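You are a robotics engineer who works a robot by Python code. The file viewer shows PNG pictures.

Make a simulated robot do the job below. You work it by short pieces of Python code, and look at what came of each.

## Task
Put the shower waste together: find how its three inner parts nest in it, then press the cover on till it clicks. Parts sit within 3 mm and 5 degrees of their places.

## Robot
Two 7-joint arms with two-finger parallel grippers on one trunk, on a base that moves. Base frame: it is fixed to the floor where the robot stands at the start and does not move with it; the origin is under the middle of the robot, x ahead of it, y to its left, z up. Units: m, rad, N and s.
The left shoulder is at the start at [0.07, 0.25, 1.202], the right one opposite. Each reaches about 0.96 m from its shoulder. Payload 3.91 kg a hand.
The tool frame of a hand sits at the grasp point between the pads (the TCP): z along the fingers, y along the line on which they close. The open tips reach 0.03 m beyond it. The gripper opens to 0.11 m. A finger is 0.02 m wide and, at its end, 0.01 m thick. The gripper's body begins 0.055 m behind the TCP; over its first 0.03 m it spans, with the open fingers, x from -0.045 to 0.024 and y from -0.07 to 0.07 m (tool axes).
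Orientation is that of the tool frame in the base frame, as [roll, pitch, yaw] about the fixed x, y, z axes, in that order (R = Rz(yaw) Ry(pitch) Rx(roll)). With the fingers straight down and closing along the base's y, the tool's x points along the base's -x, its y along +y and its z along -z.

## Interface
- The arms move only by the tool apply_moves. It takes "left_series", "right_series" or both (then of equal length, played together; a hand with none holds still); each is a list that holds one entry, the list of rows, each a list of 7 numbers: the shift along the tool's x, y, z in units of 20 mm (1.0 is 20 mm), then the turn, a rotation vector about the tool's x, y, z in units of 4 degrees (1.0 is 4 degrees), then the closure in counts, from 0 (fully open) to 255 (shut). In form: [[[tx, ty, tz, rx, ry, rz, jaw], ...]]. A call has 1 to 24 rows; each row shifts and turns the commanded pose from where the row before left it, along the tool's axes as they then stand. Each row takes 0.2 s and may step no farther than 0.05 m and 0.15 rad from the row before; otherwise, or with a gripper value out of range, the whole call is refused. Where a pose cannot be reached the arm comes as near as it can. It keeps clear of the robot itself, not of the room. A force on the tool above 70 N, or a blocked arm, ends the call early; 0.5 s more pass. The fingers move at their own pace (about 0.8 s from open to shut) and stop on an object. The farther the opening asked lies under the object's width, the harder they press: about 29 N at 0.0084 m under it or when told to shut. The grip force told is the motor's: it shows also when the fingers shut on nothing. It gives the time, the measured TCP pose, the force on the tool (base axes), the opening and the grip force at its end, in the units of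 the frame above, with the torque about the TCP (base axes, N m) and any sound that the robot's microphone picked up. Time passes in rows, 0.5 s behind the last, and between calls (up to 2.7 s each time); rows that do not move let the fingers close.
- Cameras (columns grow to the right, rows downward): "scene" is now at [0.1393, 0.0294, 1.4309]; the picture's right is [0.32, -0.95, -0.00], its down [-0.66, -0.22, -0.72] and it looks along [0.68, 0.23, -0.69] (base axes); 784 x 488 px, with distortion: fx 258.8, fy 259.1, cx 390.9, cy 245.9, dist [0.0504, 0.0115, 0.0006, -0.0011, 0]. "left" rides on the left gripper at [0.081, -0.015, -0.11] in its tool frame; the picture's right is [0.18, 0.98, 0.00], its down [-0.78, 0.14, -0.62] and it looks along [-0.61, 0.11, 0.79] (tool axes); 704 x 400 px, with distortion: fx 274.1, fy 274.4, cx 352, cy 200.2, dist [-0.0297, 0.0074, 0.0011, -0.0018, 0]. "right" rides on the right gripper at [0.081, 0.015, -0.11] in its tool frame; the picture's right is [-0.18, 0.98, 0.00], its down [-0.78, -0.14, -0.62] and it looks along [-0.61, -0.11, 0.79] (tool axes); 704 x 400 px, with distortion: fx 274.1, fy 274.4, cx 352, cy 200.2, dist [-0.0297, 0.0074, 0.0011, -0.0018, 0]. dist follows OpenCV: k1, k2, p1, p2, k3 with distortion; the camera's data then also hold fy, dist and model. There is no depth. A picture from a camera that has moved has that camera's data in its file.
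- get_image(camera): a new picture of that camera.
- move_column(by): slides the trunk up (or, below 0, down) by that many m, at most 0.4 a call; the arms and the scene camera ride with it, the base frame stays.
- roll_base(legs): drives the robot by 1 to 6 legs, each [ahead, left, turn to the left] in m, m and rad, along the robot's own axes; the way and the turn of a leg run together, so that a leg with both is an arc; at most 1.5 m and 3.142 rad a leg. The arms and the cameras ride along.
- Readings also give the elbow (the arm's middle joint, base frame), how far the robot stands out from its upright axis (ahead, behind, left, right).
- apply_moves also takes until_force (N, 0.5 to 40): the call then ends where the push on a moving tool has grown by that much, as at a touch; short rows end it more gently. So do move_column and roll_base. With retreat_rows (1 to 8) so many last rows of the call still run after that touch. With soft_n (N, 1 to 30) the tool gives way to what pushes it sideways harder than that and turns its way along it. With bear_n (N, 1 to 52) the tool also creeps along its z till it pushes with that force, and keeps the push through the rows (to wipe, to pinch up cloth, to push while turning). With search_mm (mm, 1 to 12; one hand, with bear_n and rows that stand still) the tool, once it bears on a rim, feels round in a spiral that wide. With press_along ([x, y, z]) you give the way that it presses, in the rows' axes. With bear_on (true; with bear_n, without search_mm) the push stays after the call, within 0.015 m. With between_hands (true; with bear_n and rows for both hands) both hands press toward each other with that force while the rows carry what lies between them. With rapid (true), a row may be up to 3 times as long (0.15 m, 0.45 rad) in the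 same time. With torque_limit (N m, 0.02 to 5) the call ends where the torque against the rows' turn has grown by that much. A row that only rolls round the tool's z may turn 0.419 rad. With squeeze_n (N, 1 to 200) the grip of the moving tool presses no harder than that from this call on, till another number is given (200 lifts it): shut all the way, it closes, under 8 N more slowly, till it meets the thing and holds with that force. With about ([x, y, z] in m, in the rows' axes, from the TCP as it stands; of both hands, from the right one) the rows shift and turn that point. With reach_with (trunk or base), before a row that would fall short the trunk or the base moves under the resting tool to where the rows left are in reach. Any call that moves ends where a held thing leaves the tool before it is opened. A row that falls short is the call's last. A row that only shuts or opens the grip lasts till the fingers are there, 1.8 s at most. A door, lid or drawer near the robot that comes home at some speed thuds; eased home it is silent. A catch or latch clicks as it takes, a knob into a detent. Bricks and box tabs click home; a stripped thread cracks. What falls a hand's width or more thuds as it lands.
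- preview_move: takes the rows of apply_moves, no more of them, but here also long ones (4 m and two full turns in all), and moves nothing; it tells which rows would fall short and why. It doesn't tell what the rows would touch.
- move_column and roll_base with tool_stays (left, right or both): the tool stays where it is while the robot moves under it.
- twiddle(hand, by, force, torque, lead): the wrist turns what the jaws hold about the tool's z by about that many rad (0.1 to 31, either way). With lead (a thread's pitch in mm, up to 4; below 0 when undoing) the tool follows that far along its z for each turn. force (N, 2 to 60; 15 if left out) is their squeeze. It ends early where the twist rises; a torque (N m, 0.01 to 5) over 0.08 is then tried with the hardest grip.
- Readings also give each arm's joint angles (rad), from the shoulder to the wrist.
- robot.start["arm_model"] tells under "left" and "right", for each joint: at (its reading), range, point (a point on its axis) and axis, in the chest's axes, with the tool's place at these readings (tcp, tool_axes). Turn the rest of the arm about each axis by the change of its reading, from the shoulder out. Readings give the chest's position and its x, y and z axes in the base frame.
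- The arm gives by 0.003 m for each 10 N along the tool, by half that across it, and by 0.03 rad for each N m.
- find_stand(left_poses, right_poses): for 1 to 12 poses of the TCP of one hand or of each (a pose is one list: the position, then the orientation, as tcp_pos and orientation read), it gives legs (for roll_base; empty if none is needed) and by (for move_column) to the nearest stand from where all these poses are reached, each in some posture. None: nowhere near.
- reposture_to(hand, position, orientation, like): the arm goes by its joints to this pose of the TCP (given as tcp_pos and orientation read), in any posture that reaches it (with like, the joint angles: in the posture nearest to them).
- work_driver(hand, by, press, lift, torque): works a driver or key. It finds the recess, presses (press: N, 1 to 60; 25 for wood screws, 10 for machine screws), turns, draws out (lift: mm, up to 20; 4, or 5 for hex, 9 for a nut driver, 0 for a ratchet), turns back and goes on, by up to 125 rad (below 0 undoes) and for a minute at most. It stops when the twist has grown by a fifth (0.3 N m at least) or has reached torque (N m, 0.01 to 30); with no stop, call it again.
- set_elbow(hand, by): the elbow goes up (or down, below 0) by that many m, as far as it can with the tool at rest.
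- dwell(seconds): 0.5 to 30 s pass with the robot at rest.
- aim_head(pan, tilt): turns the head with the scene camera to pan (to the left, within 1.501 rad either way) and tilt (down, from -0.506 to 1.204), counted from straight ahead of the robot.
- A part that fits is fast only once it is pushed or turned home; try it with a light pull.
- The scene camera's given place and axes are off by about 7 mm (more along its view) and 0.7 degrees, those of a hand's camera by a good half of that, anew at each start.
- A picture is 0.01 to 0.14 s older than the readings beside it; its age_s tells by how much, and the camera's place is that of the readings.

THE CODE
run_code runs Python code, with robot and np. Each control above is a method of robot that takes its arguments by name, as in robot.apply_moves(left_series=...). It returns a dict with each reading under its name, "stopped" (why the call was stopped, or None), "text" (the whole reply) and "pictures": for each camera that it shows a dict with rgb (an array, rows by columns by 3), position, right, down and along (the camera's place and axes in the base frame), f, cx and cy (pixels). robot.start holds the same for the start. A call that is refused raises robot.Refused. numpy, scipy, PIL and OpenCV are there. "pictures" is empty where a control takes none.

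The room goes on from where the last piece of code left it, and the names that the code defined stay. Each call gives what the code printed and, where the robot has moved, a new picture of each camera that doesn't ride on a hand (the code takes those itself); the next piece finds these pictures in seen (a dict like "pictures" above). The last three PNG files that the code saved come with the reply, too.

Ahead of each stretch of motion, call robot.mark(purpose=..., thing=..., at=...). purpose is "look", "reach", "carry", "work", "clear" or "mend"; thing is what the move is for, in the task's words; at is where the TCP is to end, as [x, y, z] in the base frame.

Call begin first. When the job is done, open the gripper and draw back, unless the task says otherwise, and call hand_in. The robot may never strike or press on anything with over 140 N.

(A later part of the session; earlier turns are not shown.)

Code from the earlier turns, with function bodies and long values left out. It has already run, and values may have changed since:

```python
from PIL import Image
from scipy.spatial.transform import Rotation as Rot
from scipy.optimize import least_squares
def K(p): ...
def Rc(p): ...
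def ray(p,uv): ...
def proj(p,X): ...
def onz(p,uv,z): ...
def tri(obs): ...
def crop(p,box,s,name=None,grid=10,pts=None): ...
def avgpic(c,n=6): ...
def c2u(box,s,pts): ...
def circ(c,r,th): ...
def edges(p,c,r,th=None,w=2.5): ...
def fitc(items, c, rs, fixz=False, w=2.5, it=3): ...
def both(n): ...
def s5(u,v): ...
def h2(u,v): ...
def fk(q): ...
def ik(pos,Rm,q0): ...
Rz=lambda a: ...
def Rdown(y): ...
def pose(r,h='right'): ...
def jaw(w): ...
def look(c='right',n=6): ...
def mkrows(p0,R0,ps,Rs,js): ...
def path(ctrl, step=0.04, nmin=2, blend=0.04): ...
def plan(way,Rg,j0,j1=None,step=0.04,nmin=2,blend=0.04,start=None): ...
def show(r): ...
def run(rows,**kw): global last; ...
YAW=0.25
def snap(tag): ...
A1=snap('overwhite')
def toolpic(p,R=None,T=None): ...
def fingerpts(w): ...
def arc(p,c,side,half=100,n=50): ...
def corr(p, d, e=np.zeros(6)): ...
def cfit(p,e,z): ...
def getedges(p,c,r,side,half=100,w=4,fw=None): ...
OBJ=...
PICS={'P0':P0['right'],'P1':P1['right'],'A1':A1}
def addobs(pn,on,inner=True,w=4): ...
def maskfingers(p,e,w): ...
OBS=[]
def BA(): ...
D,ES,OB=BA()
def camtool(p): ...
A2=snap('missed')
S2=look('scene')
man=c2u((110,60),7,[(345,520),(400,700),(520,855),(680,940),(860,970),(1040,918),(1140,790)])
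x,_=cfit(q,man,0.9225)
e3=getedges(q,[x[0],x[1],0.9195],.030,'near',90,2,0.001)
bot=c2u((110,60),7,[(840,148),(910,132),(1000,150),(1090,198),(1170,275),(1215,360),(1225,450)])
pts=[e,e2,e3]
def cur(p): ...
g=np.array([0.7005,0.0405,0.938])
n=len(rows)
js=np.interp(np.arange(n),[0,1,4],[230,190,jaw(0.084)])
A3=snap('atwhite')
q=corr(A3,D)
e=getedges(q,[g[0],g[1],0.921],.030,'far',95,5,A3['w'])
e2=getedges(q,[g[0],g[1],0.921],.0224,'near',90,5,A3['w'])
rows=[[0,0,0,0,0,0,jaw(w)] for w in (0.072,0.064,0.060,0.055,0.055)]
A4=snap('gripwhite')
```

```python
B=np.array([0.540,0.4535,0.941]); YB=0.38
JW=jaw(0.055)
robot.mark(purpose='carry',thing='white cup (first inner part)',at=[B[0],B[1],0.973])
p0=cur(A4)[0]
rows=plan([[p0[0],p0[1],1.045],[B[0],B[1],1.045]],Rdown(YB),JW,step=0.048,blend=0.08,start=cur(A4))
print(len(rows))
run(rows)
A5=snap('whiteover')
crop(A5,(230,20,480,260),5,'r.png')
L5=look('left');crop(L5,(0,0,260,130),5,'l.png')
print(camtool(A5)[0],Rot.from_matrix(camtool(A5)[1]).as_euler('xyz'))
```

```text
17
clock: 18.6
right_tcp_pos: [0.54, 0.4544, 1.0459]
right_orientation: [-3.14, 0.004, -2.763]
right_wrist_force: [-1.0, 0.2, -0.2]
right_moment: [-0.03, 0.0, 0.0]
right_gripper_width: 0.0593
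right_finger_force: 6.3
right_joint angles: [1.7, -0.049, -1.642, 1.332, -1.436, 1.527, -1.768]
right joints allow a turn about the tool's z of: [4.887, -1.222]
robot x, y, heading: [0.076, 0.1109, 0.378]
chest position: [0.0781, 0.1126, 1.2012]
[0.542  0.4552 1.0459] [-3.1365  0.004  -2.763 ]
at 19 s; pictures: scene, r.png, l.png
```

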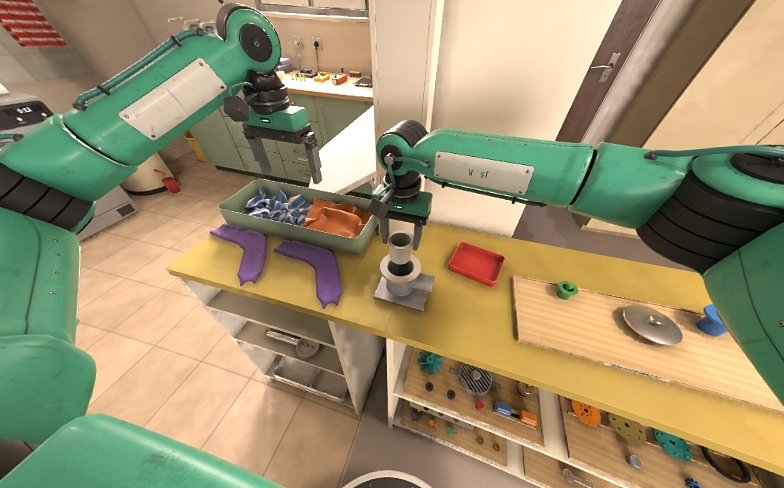

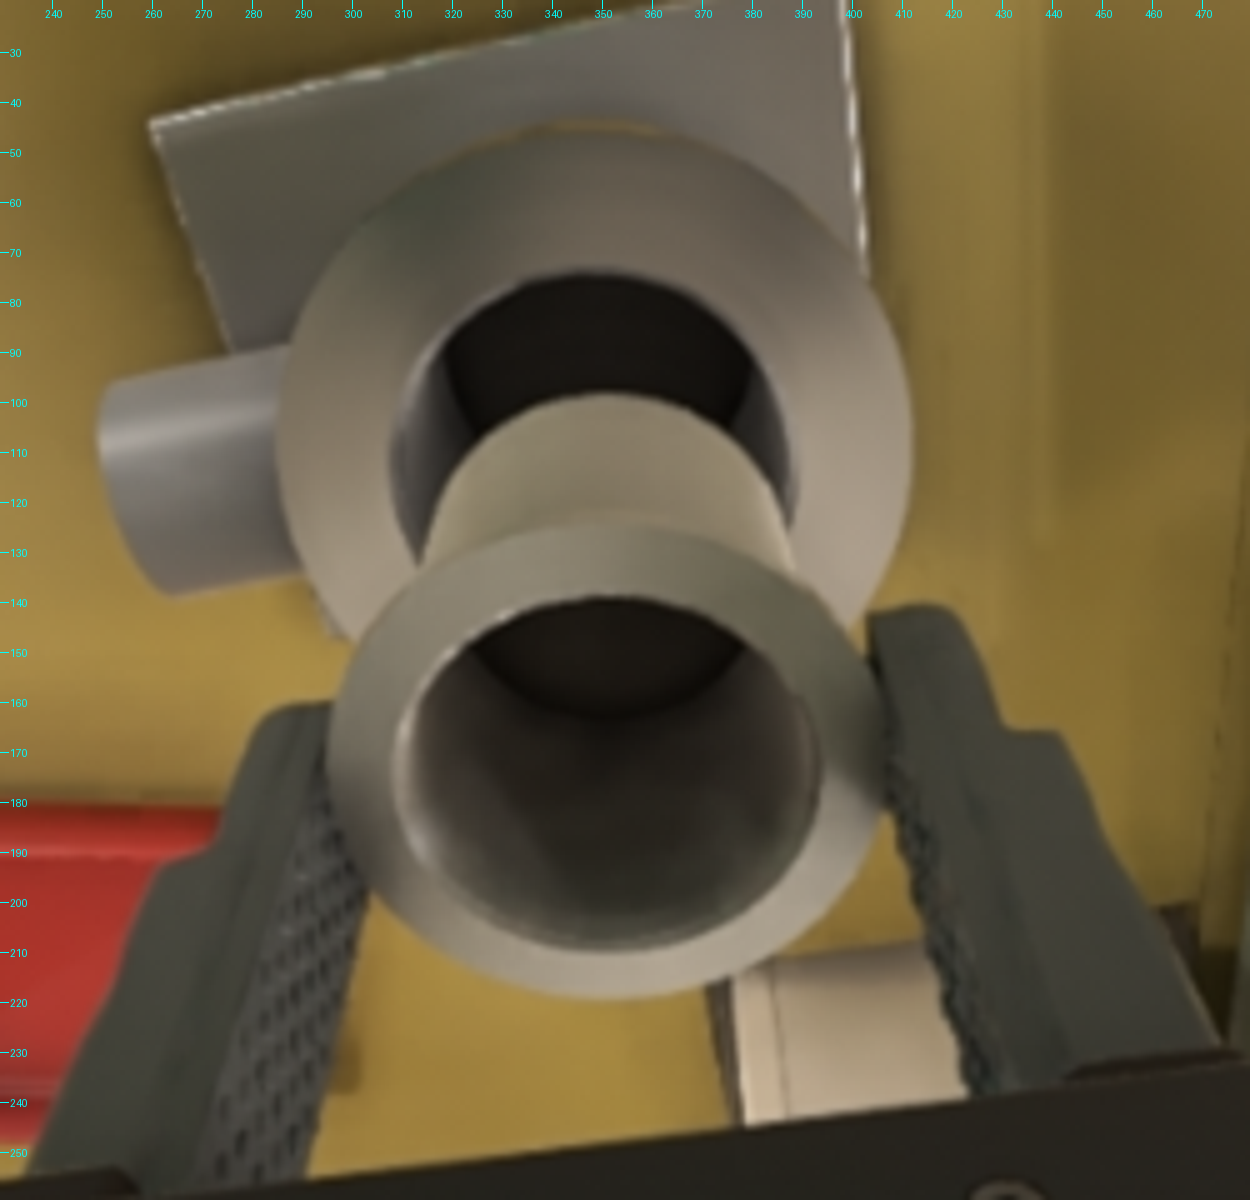

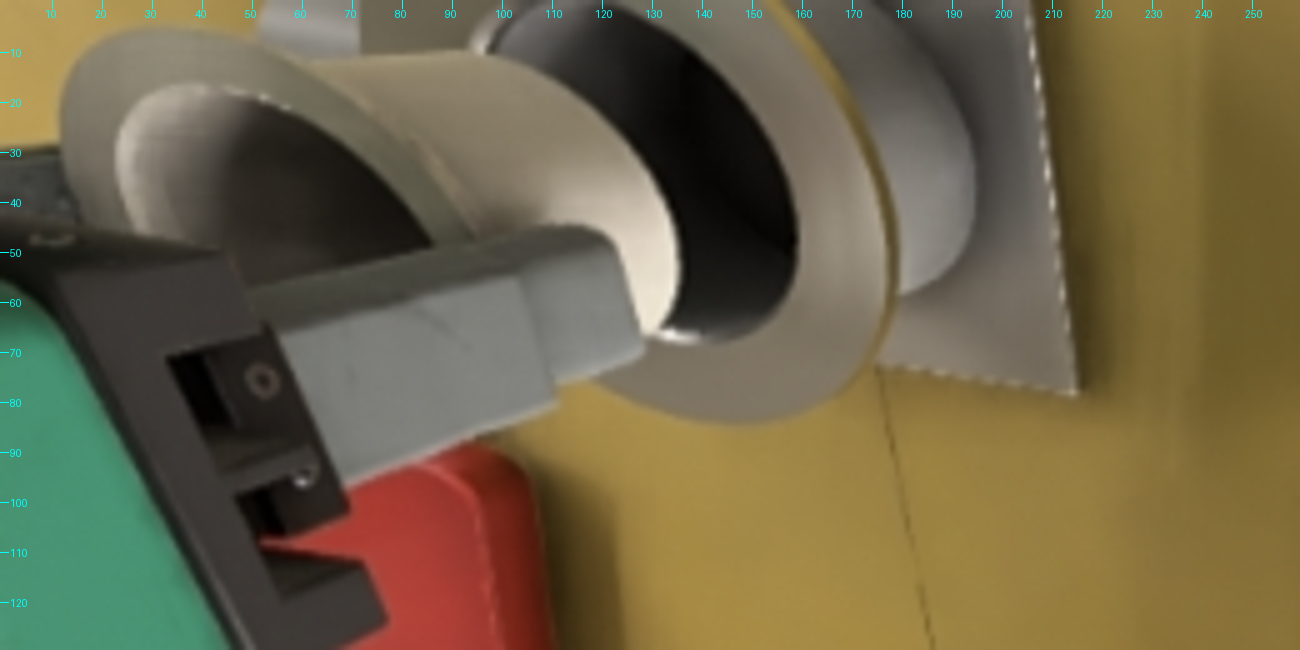

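```python
PICS['A5']=A5; PICS['A2']=A2
for o in OBJ:
    b=OB[o]; OBJ[o]=(list(b[:3]),b[3],b[4] if OBJ[o][2] else None)
addobs('A2','blue'); addobs('A2','cover')
q=corr(A5,D)
ei=getedges(q,B,.032,'near',95,5)
x,_=cfit(q,ei,0.941);print(x)
cb=np.array([x[0],x[1],0.941])
a=np.arctan2(cb[1]-q['position'][1],cb[0]-q['position'][0])
th=a+np.radians(np.r_[np.linspace(55,115,16),np.linspace(-115,-50,16)])
eo=edges(q,cb,.050,th,2)
OBS+=[('A5','body',1,ei),('A5','body',0,eo)]
D,ES,OB=BA()
q=corr(A5,D)
def held(p,r,zt,half=70,side='far'):
    # circle on a held part in tool coordinates, z free, radius known
    t=corr(toolpic(p),D); e=getedges(t,[0,0,zt],r,side,half,4)
    s=least_squares(lambda x:(np.linalg.norm(onz(t,e,x[2])[:,:2]-x[:2],axis=1)-r)*1000,[0,0,zt],loss='soft_l1',f_scale=.2,x_scale=.001)
    return s.x,e
for p in (A4,A5):
    h1,e1=held(p,.030,.016,85); h2,e2=held(p,.0224,.016,80,'near'); h3,e3=held(p,.0253,.071,75,'near')
    print(h1,h2,h3, cfit(corr(toolpic(p),D),e1,0.016)[0],cfit(corr(toolpic(p),D),e3,0.071)[0])
crop(A5,(230,20,480,260),5,'r.png',pts=np.concatenate([ei,eo,e1,e2,e3]))
print(cfit(q,ei,OB['body'][2])[0],cfit(q,eo,OB['body'][2])[0])
```

```text
[0.5412 0.4521 0.0303]
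d [ 0.     -0.0012  0.002   0.0008  0.0012  0.0007] sd [0.0003 0.0003 0.0007 0.0014 0.0015 0.0014] rms 0.4541558677572576
[[-0.      0.0001 -0.      0.0002  0.     -0.001 ]
 [ 0.      0.0003 -0.0004 -0.0003 -0.0001 -0.0011]
 [ 0.0003 -0.0004 -0.0001 -0.0006 -0.0008  0.002 ]
 [-0.0003  0.0001  0.0001 -0.0003 -0.0006 -0.0001]
 [-0.     -0.0001  0.0003  0.0012  0.0014  0.0003]]
white [0.7064 0.1143 0.9227 0.0301 0.0223] [0.0007 0.0004 0.0011 0.0001 0.0001]
blue [ 0.8841 -0.1266  0.9122  0.0299  0.0156] [0.0011 0.001  0.0011 0.0001 0.0001]
green [0.7823 0.1206 0.8961 0.0206 0.0116] [0.0017 0.0005 0.0021 0.0002 0.0002]
cover [ 0.8019 -0.0346  0.8858  0.0457 -0.    ] [0.001  0.0008 0.0011 0.0002 0.02  ]
body [0.5429 0.4524 0.9378 0.051  0.0314] [0.0006 0.0006 0.0012 0.0002 0.0001]
fing [-0.1687 -0.3345  0.4111  0.5437 -0.1168 -0.2768 -0.1241 -0.    ]
[ 0.0009 -0.0003  0.0158] [ 0.0018 -0.0003  0.0147] [ 0.     -0.0005  0.0713] [ 0.0008 -0.0003  0.03  ] [ 0.0002 -0.0004  0.0253]
[ 0.001  -0.0002  0.0157] [-0.0007 -0.0003  0.0196] [ 0.0001 -0.0005  0.0718] [ 0.0007 -0.0002  0.0301] [ 0.0004 -0.0004  0.0252]
[0.5424 0.4523 0.0308] [0.5437 0.4523 0.0511]
at 19 s; pictures: r.png
```

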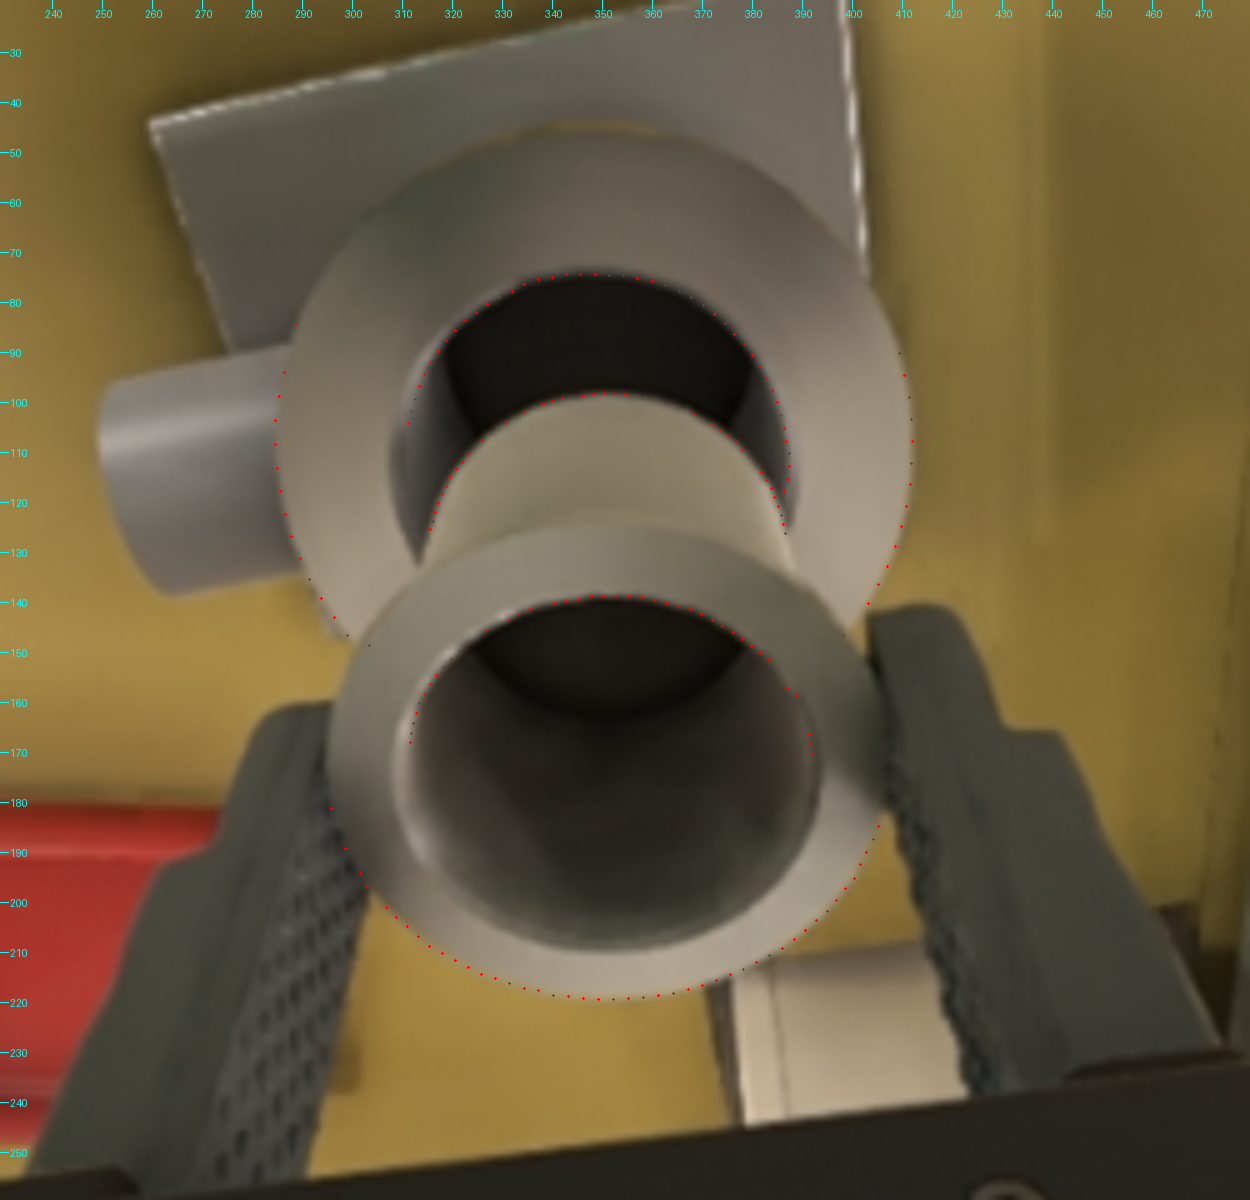

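```python
t=np.array([0.5432,0.4529,0.973])
robot.mark(purpose='carry',thing='white cup (first inner part)',at=t.tolist())
rows=plan([[t[0],t[1],1.02],t],Rdown(YB),JW,step=0.016,start=cur(A5))
run(rows)
A6=snap('whitein')
L6=look('left');crop(L6,(0,0,260,130),5,'l.png')
print(camtool(A6)[0],Rot.from_matrix(camtool(A6)[1]).as_euler('xyz'))
q=corr(A6,D);th=np.linspace(0,6.28,70)
crop(A6,(230,60,480,260),6,'r.png',pts=np.r_[proj(q,circ(OB['body'][:3],.051,th)),proj(q,circ(OB['body'][:3],.0314,th))])
```

```text
clock: 20.3
right_tcp_pos: [0.5439, 0.453, 0.9756]
right_orientation: [3.139, 0.003, -2.765]
right_wrist_force: [1.1, 0.7, 3.2]
right_moment: [-0.14, -0.04, 0.05]
right_gripper_width: 0.0593
right_finger_force: 6.1
right_joint angles: [1.618, -0.051, -1.724, 1.335, -1.494, 1.428, -1.765]
right joints allow a turn about the tool's z of: [5.061, -1.222]
robot x, y, heading: [0.076, 0.1109, 0.378]
chest position: [0.0771, 0.1109, 1.2005]
[0.5439 0.4517 0.9758] [-3.14    0.002  -2.7627]
at 20 s; pictures: scene, l.png, r.png
```

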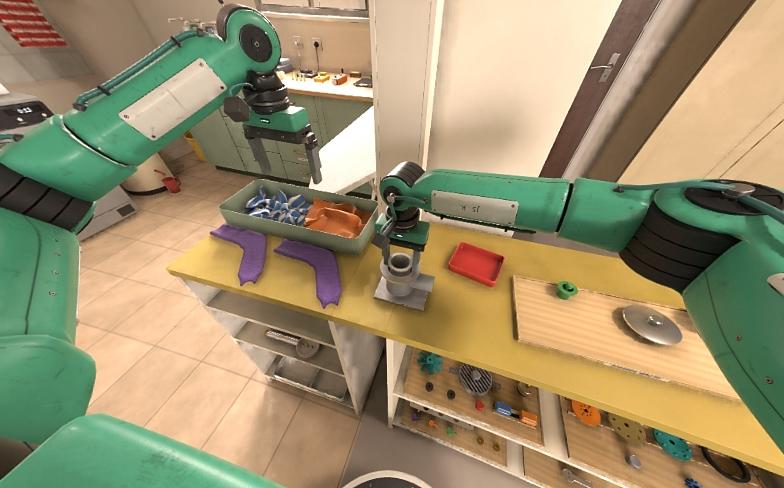

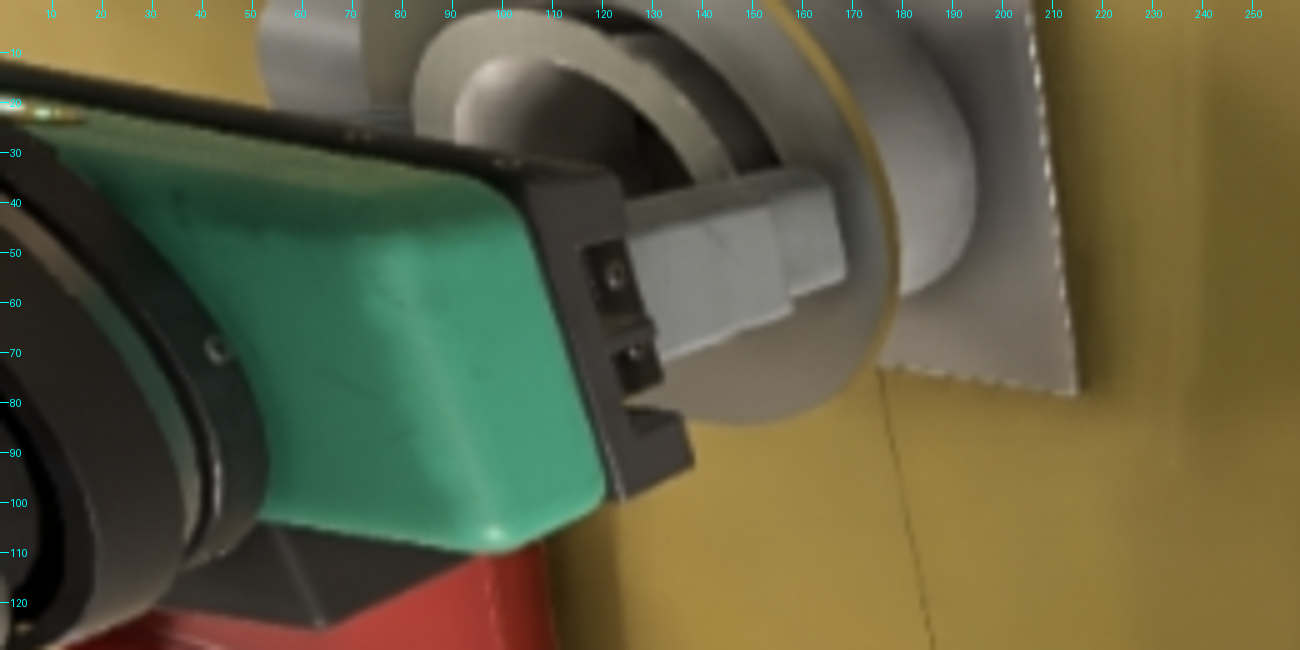

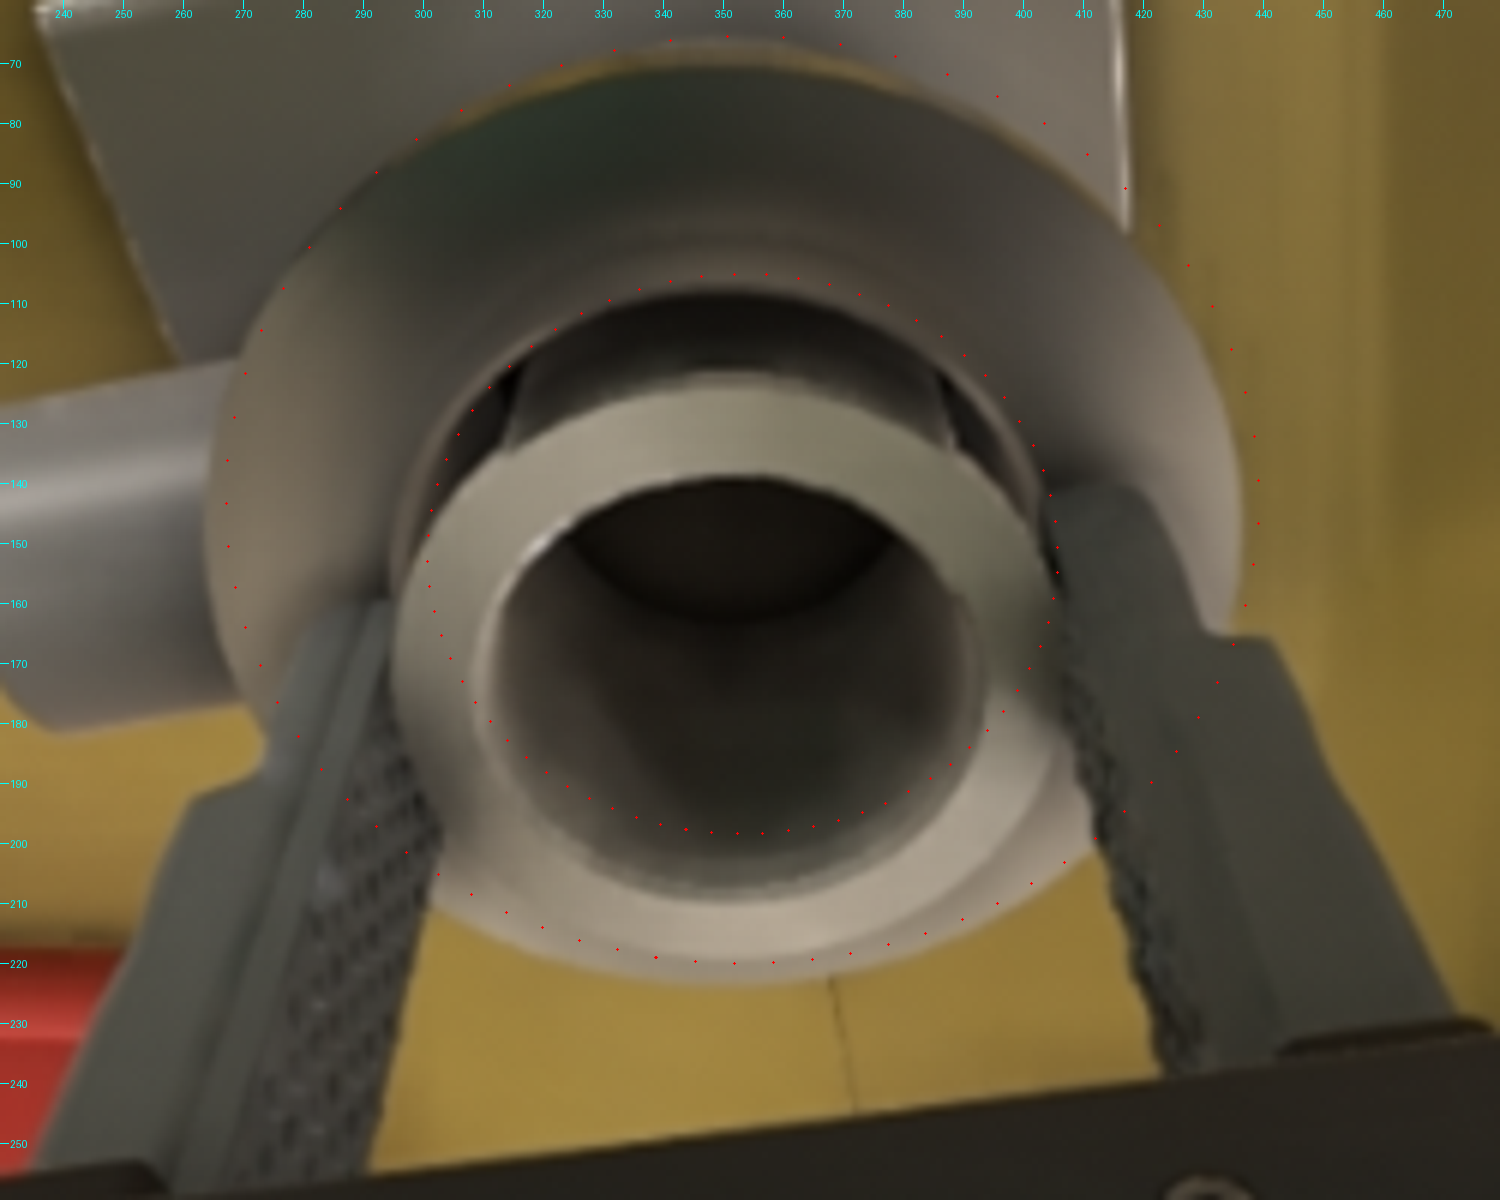

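```python
tp=corr(toolpic(A6),D)
man=c2u((230,60),6,[(205,530),(240,355),(330,215),(1130,235),(1215,385),(1243,520),(1228,630),(440,912),(600,972),(740,985),(900,958),(1085,858)])
x,f=cfit(tp,man,0.033);print(x,f)
a=np.arctan2(x[1]-tp['position'][1],x[0]-tp['position'][0])
th=a+np.radians(np.r_[np.linspace(-38,38,24),np.linspace(80,115,14),np.linspace(-115,-85,14)])
eo6=maskfingers(A6,edges(tp,[x[0],x[1],.033],x[2],th,2),.0593)
ei6=getedges(tp,[x[0],x[1],.033],.031,'near',60,3)
for z in (0.029,0.031,0.033,0.035,0.037): print(z,cfit(tp,eo6,z)[0],np.std(cfit(tp,eo6,z)[1]),cfit(tp,ei6,z+.0015)[0],'A5',cfit(tp,eo,z+0.0703)[0])
print(held(A6,.030,.016,50)[0], cfit(tp,held(A6,.0224,.016,50,'near')[1],0.016)[0],cfit(tp,held(A5,.0224,.016,50,'near')[1],0.016)[0])
crop(A6,(230,60,480,260),6,'r.png',pts=np.r_[eo6,ei6])
d=np.abs(L6['rgb'].astype(int)-L5['rgb']).astype(np.uint8)
Image.fromarray(np.clip(d[:130,:260].astype(int)*4,0,255).astype(np.uint8)).resize((1300,650)).save('l.png')
```

```text
[ 0.0013 -0.0007  0.05  ] [-0.1239 -0.1533  0.191   0.1527 -0.2137  0.0706 -0.0946  0.3145  0.0341 -0.0644 -0.1192  0.1356]
0.029 [ 0.0035 -0.0003  0.0486] 0.07323326994786142 [ 0.0039 -0.0002  0.0296] A5 [ 0.0033 -0.0021  0.049 ]
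0.031 [ 0.0024 -0.0005  0.0493] 0.07430609728145332 [ 0.0028 -0.0004  0.0301] A5 [ 0.0026 -0.0022  0.0495]
0.033 [ 0.0012 -0.0008  0.05  ] 0.0753789588338825 [ 0.0016 -0.0006  0.0305] A5 [ 0.0018 -0.0024  0.0499]
0.035 [ 0.0001 -0.001   0.0507] 0.07645185438768066 [ 0.0005 -0.0008  0.0309] A5 [ 0.0011 -0.0026  0.0504]
0.037 [-0.001  -0.0012  0.0514] 0.07752478376810615 [-0.0006 -0.0011  0.0314] A5 [ 0.0003 -0.0027  0.0509]
[ 0.0012 -0.0002  0.0155] [0.0017 0.0002 0.0217] [0.0016 0.0001 0.0218]
at 20 s; pictures: r.png, l.png
```

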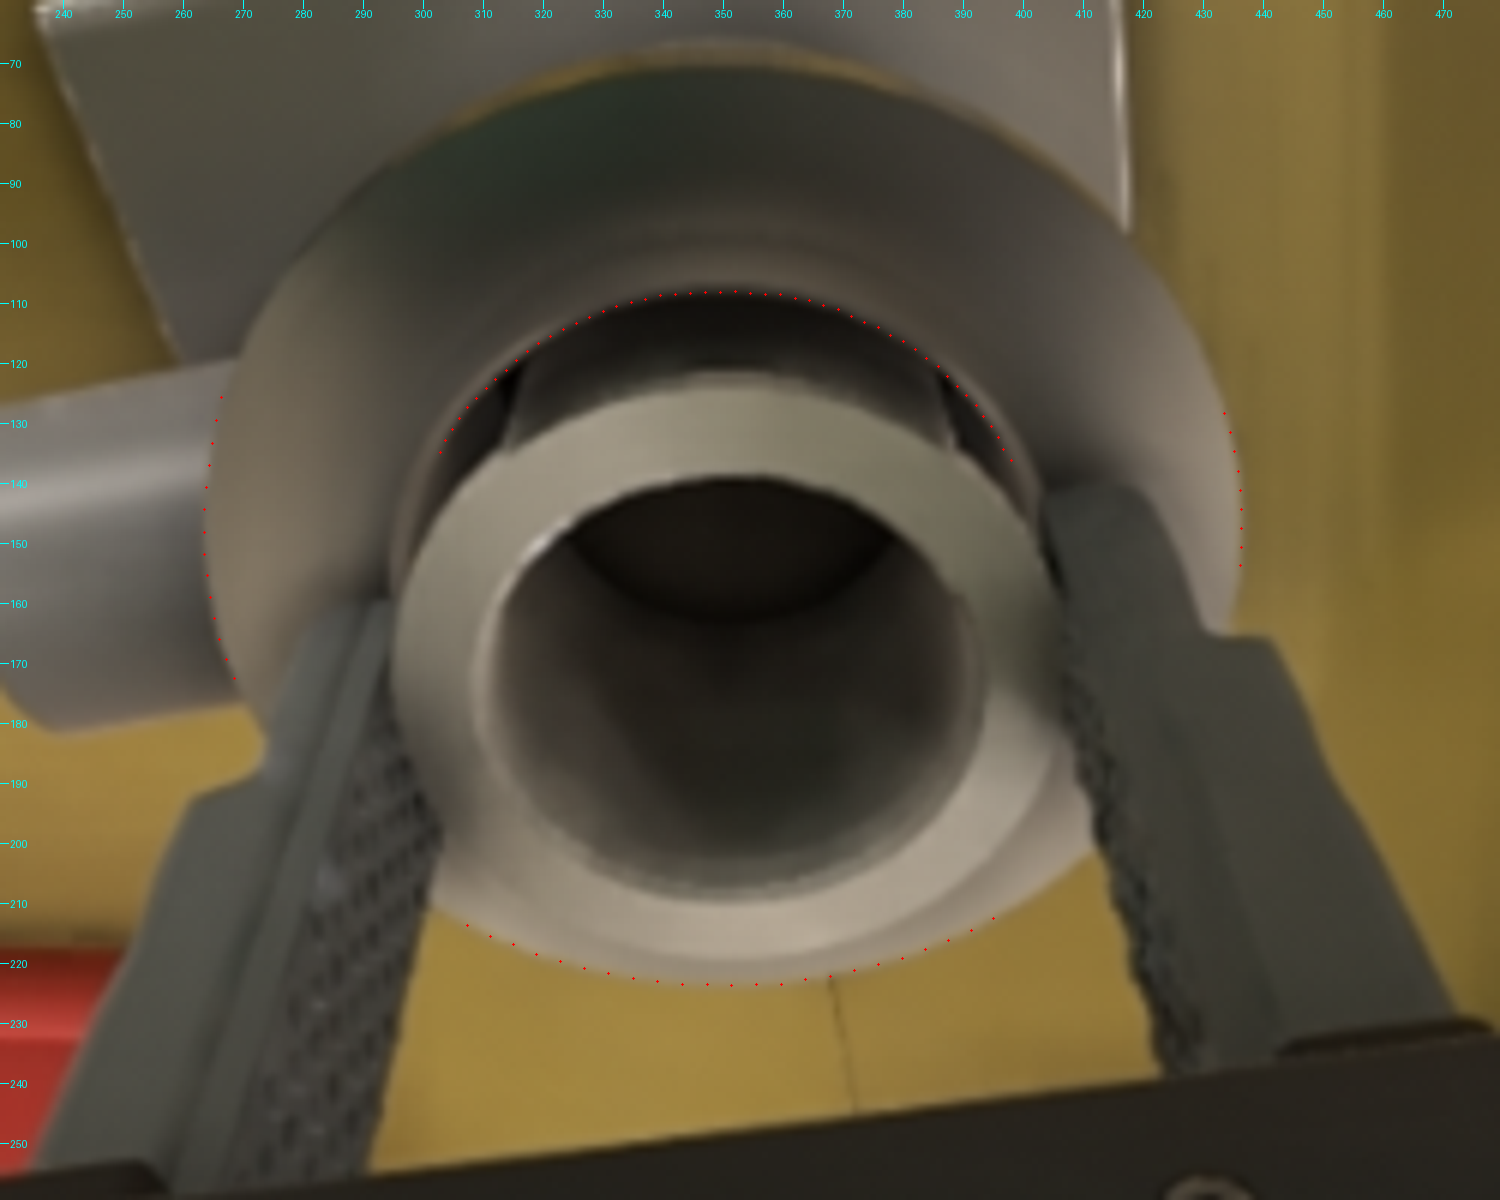

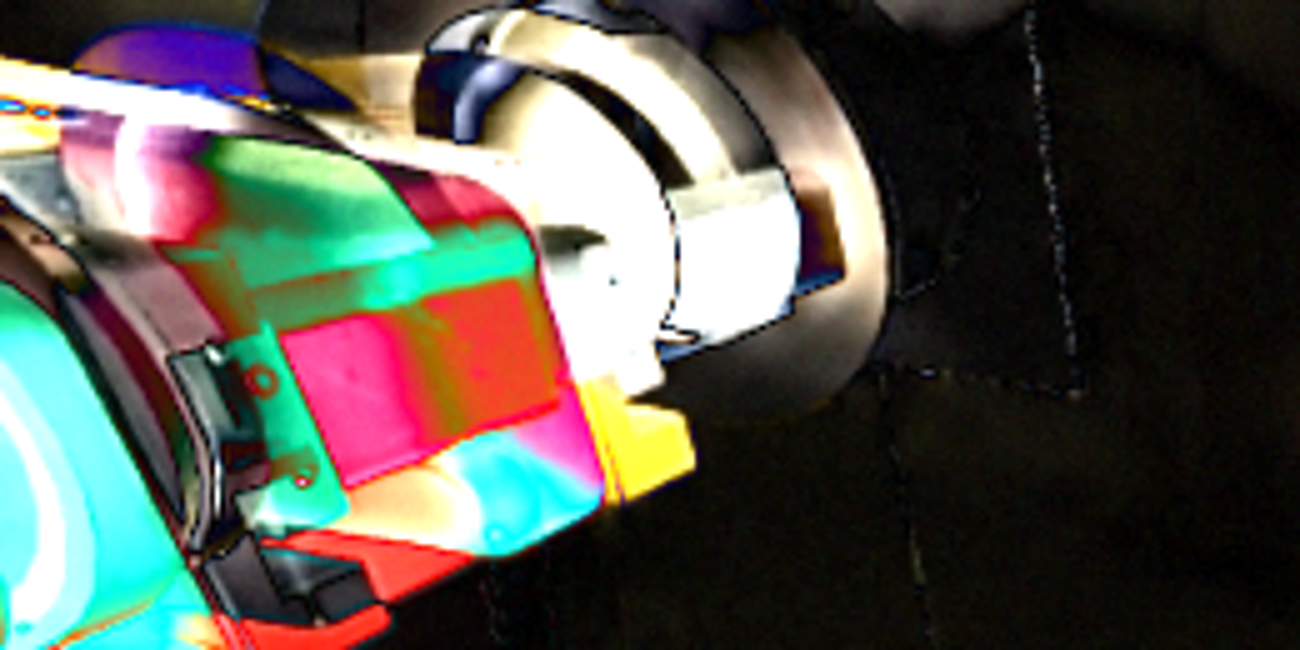

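```python
robot.mark(purpose='clear',thing='white cup (first inner part)',at=[0.5437,0.452,0.9765])
rows=[[0,-0.02,-0.075,0,0,0,JW],[0,0,0,0,0,0,JW],[0,0,0,0,0,0,jaw(0.063)],[0,0,0,0,0,0,jaw(0.072)]]
run(rows)
A7=snap('whitereleased')
L7=look('left');crop(L7,(0,0,260,130),5,'l.png')
crop(A7,(230,60,480,260),6,'r.png')
```

```text
clock: 21.3
right_tcp_pos: [0.5425, 0.4505, 0.9756]
right_orientation: [3.141, 0.002, -2.765]
right_wrist_force: [0.4, -0.7, 3.1]
right_mean force: [0.31, -0.46, 2.9]
right_moment: [0.09, -0.01, -0.02]
right_gripper_width: 0.0726
right_finger_force: 0.0
right_joint angles: [1.618, -0.049, -1.723, 1.335, -1.492, 1.429, -1.765]
right joints allow a turn about the tool's z of: [5.061, -1.222]
robot x, y, heading: [0.076, 0.1109, 0.378]
chest position: [0.0775, 0.1109, 1.2003]
at 21 s; pictures: scene, l.png, r.png
```

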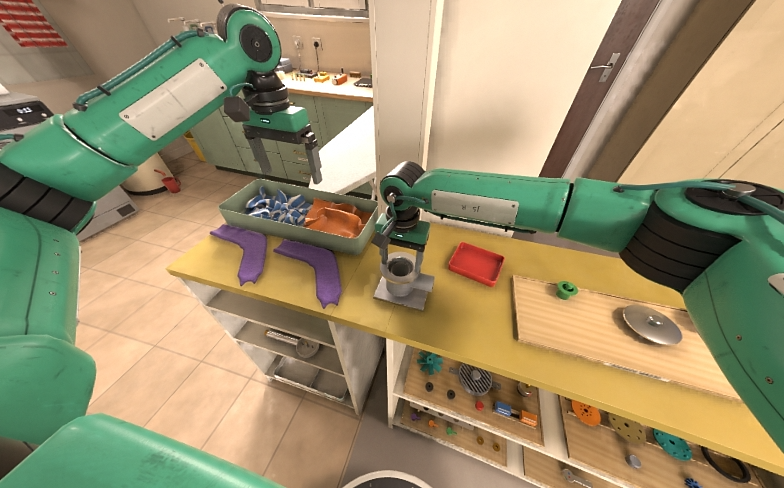

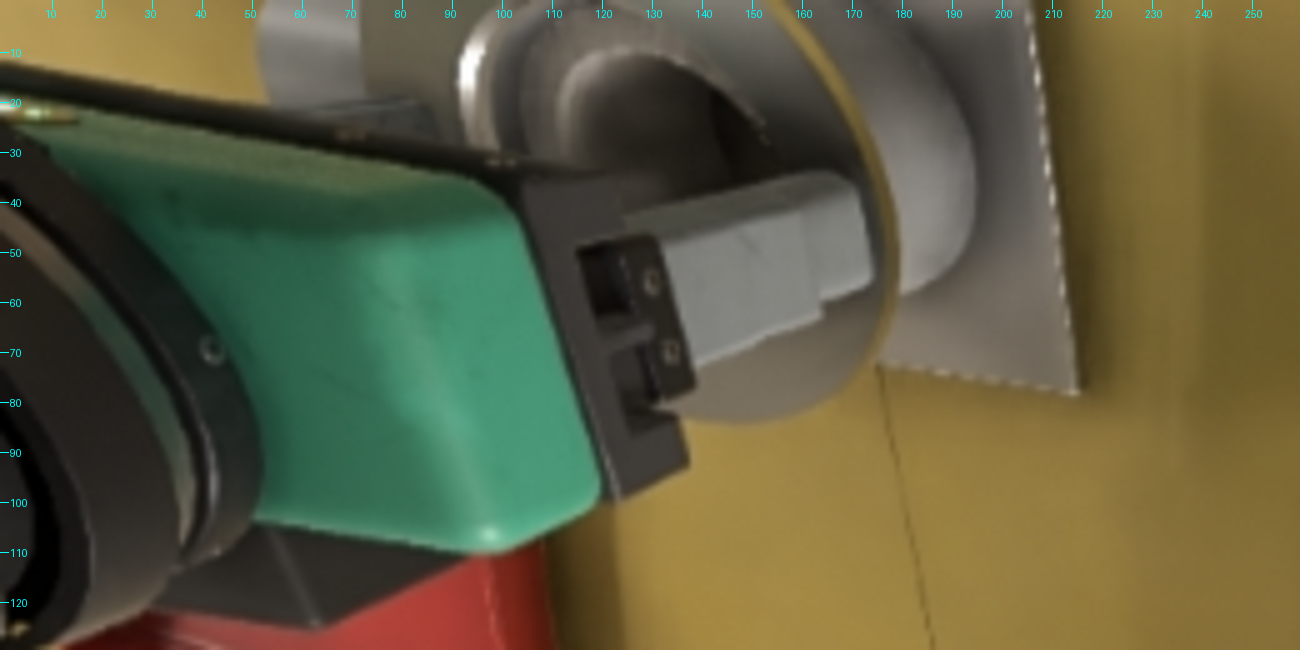

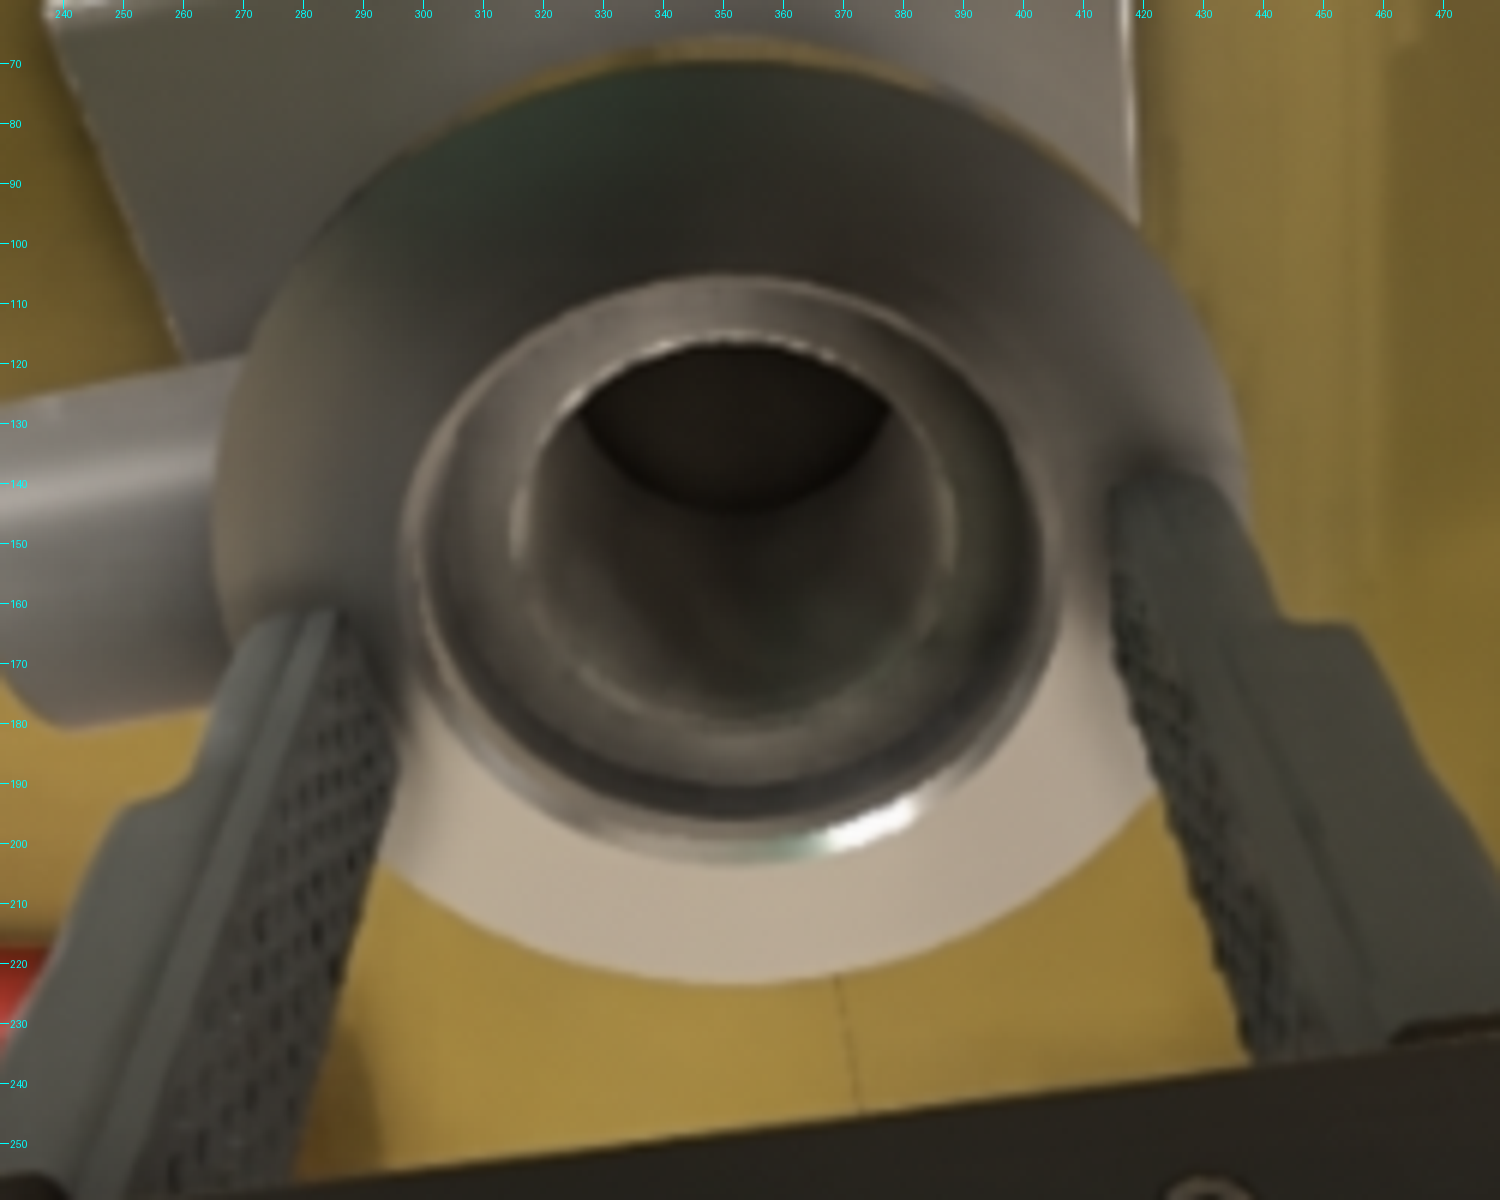

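```python
m6=c2u((230,60),6,[(473,680),(510,795),(600,872),(730,903),(860,872),(950,790),(987,670)])
print('chamfer r',cfit(tp,m6,0.016)[0])
m7=c2u((230,60),6,[(510,530),(540,640),(620,718),(735,748),(850,716),(925,635),(956,520),(730,332),(600,372),(865,372)])
fl6=c2u((230,60),6,[(570,545),(640,602),(735,622),(830,598),(893,540)]);fl7=c2u((230,60),6,[(580,415),(640,484),(735,513),(830,483),(890,405)])
for z in (0.039,0.041,0.043,0.045): print(z,cfit(tp,m7,z)[0],cfit(tp,fl7,z+.053)[0])
print(cfit(tp,fl6,0.016+.053)[0])
def bodyfit(p,x0=(0,0,.033),th=None,w=4):
    a=np.arctan2(x0[1]-tp['position'][1],x0[0]-tp['position'][0]);t=corr(toolpic(p),D)
    if th is None: th=np.r_[np.linspace(-38,38,24),np.linspace(80,115,14),np.linspace(-115,-85,14)]
    x=np.array(x0,float)
    for ww in (w,2,1.5):
        e=maskfingers(p,edges(t,x,.05,a+np.radians(th),ww),p['w'])
        s=least_squares(lambda x:(np.linalg.norm(onz(t,e,x[2])[:,:2]-x[:2],axis=1)-.05)*1000,x,loss='soft_l1',f_scale=.15,x_scale=.001);x=s.x
    return x,e,np.median(abs(s.fun))
for p in (A6,A7):
    x=bodyfit(p)[0];c,R=camtool(p);print('body in tool',x,'base',c+R@x,'by reading',p['tcp']+p['R']@x)
# blue tube length
qq=corr(A1,D);bb=c2u((80,140),7,[(370,633),(420,624),(480,640),(530,675),(560,715)])
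for z in (0.862,0.866,0.87): X=onz(qq,bb,z);print(z,np.linalg.norm(X[:,:2]-OB['blue'][:2],axis=1))
BL=OB['blue'][:3].copy();YBL=0.0
p0=cur(A7)[0]
rows=plan([[p0[0],p0[1],1.03],[BL[0],BL[1],1.02],[BL[0],BL[1],0.968]],Rdown(YBL),jaw(0.072),jaw(0.084),step=0.049,blend=0.05,start=cur(A7))
print(len(rows))
if len(rows)<=24: print(robot.preview_move(right_series=[rows])['text'])
```

```text
chamfer r [ 0.0011 -0.0001  0.0229]
0.039 [0.0037 0.0006 0.0227] [0.0027 0.0004 0.0209]
0.041 [0.0026 0.0004 0.023 ] [0.002  0.0002 0.0211]
0.043 [0.0016 0.0002 0.0233] [0.0012 0.0001 0.0213]
0.045 [0.0005 0.     0.0236] [ 0.0004 -0.0001  0.0215]
[ 0.0011 -0.0003  0.0224]
body in tool [ 0.0012 -0.0008  0.033 ] base [0.5431 0.4506 0.9428] by reading [0.5431 0.4519 0.9426]
body in tool [0.0014 0.0001 0.0331] base [0.542  0.4518 0.9434] by reading [0.5412 0.4501 0.9425]
0.862 [0.0163 0.0144 0.0131 0.0128 0.0156]
0.866 [0.0173 0.0186 0.0188 0.0179 0.0179]
0.87 [0.0202 0.0235 0.0246 0.0233 0.0217]
23
every row is in reach
at 21 s; pictures: scene
```

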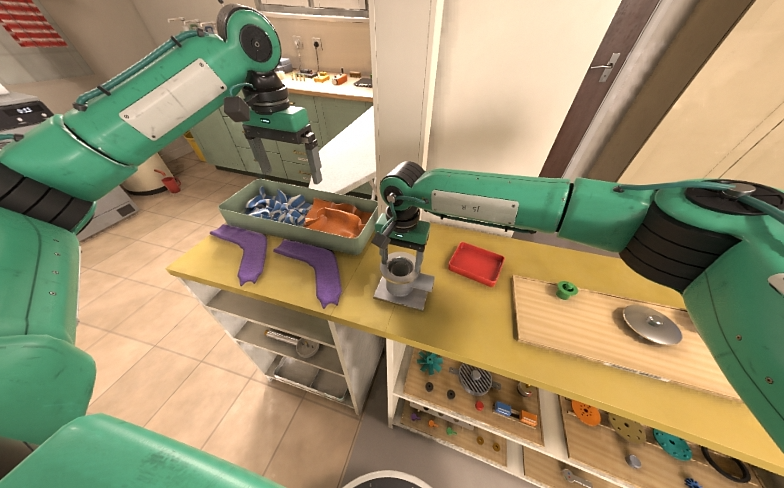

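```python
robot.mark(purpose='reach',thing='blue tube (second inner part)',at=[BL[0],BL[1],0.932])
run(rows)
B1=snap('overblue')
print(camtool(B1)[0],Rot.from_matrix(camtool(B1)[1]).as_euler('xyz'))
h,e=held(B1,.030,0.056,90);h2,e2=held(B1,.0156,0.056,80,'near')
print(h,h2,camtool(B1)[0]+camtool(B1)[1]@h)
crop(B1,(230,60,480,260),6,'r.png',pts=np.r_[e,e2])
crop(B1,(0,0,704,400),2,'l.png',grid=50)
```

```text
clock: 26.8
right_tcp_pos: [0.8831, -0.127, 0.9627]
right_orientation: [3.138, -0.002, -3.14]
right_wrist_force: [0.8, 0.6, 0.3]
right_moment: [0.0, -0.02, 0.04]
right_gripper_width: 0.0827
right_finger_force: 0.0
right_joint angles: [1.628, 1.005, -1.778, 1.234, -1.487, 1.426, -2.546]
right joints allow a turn about the tool's z of: [5.585, -0.349]
robot x, y, heading: [0.076, 0.1109, 0.378]
chest position: [0.0784, 0.1094, 1.1967]
[ 0.8844 -0.1271  0.9645] [ 3.14   -0.0015 -3.1389]
[0.0013 0.0016 0.0507] [0.0034 0.0019 0.0454] [ 0.883  -0.1254  0.9138]
at 27 s; pictures: scene, r.png, l.png
```

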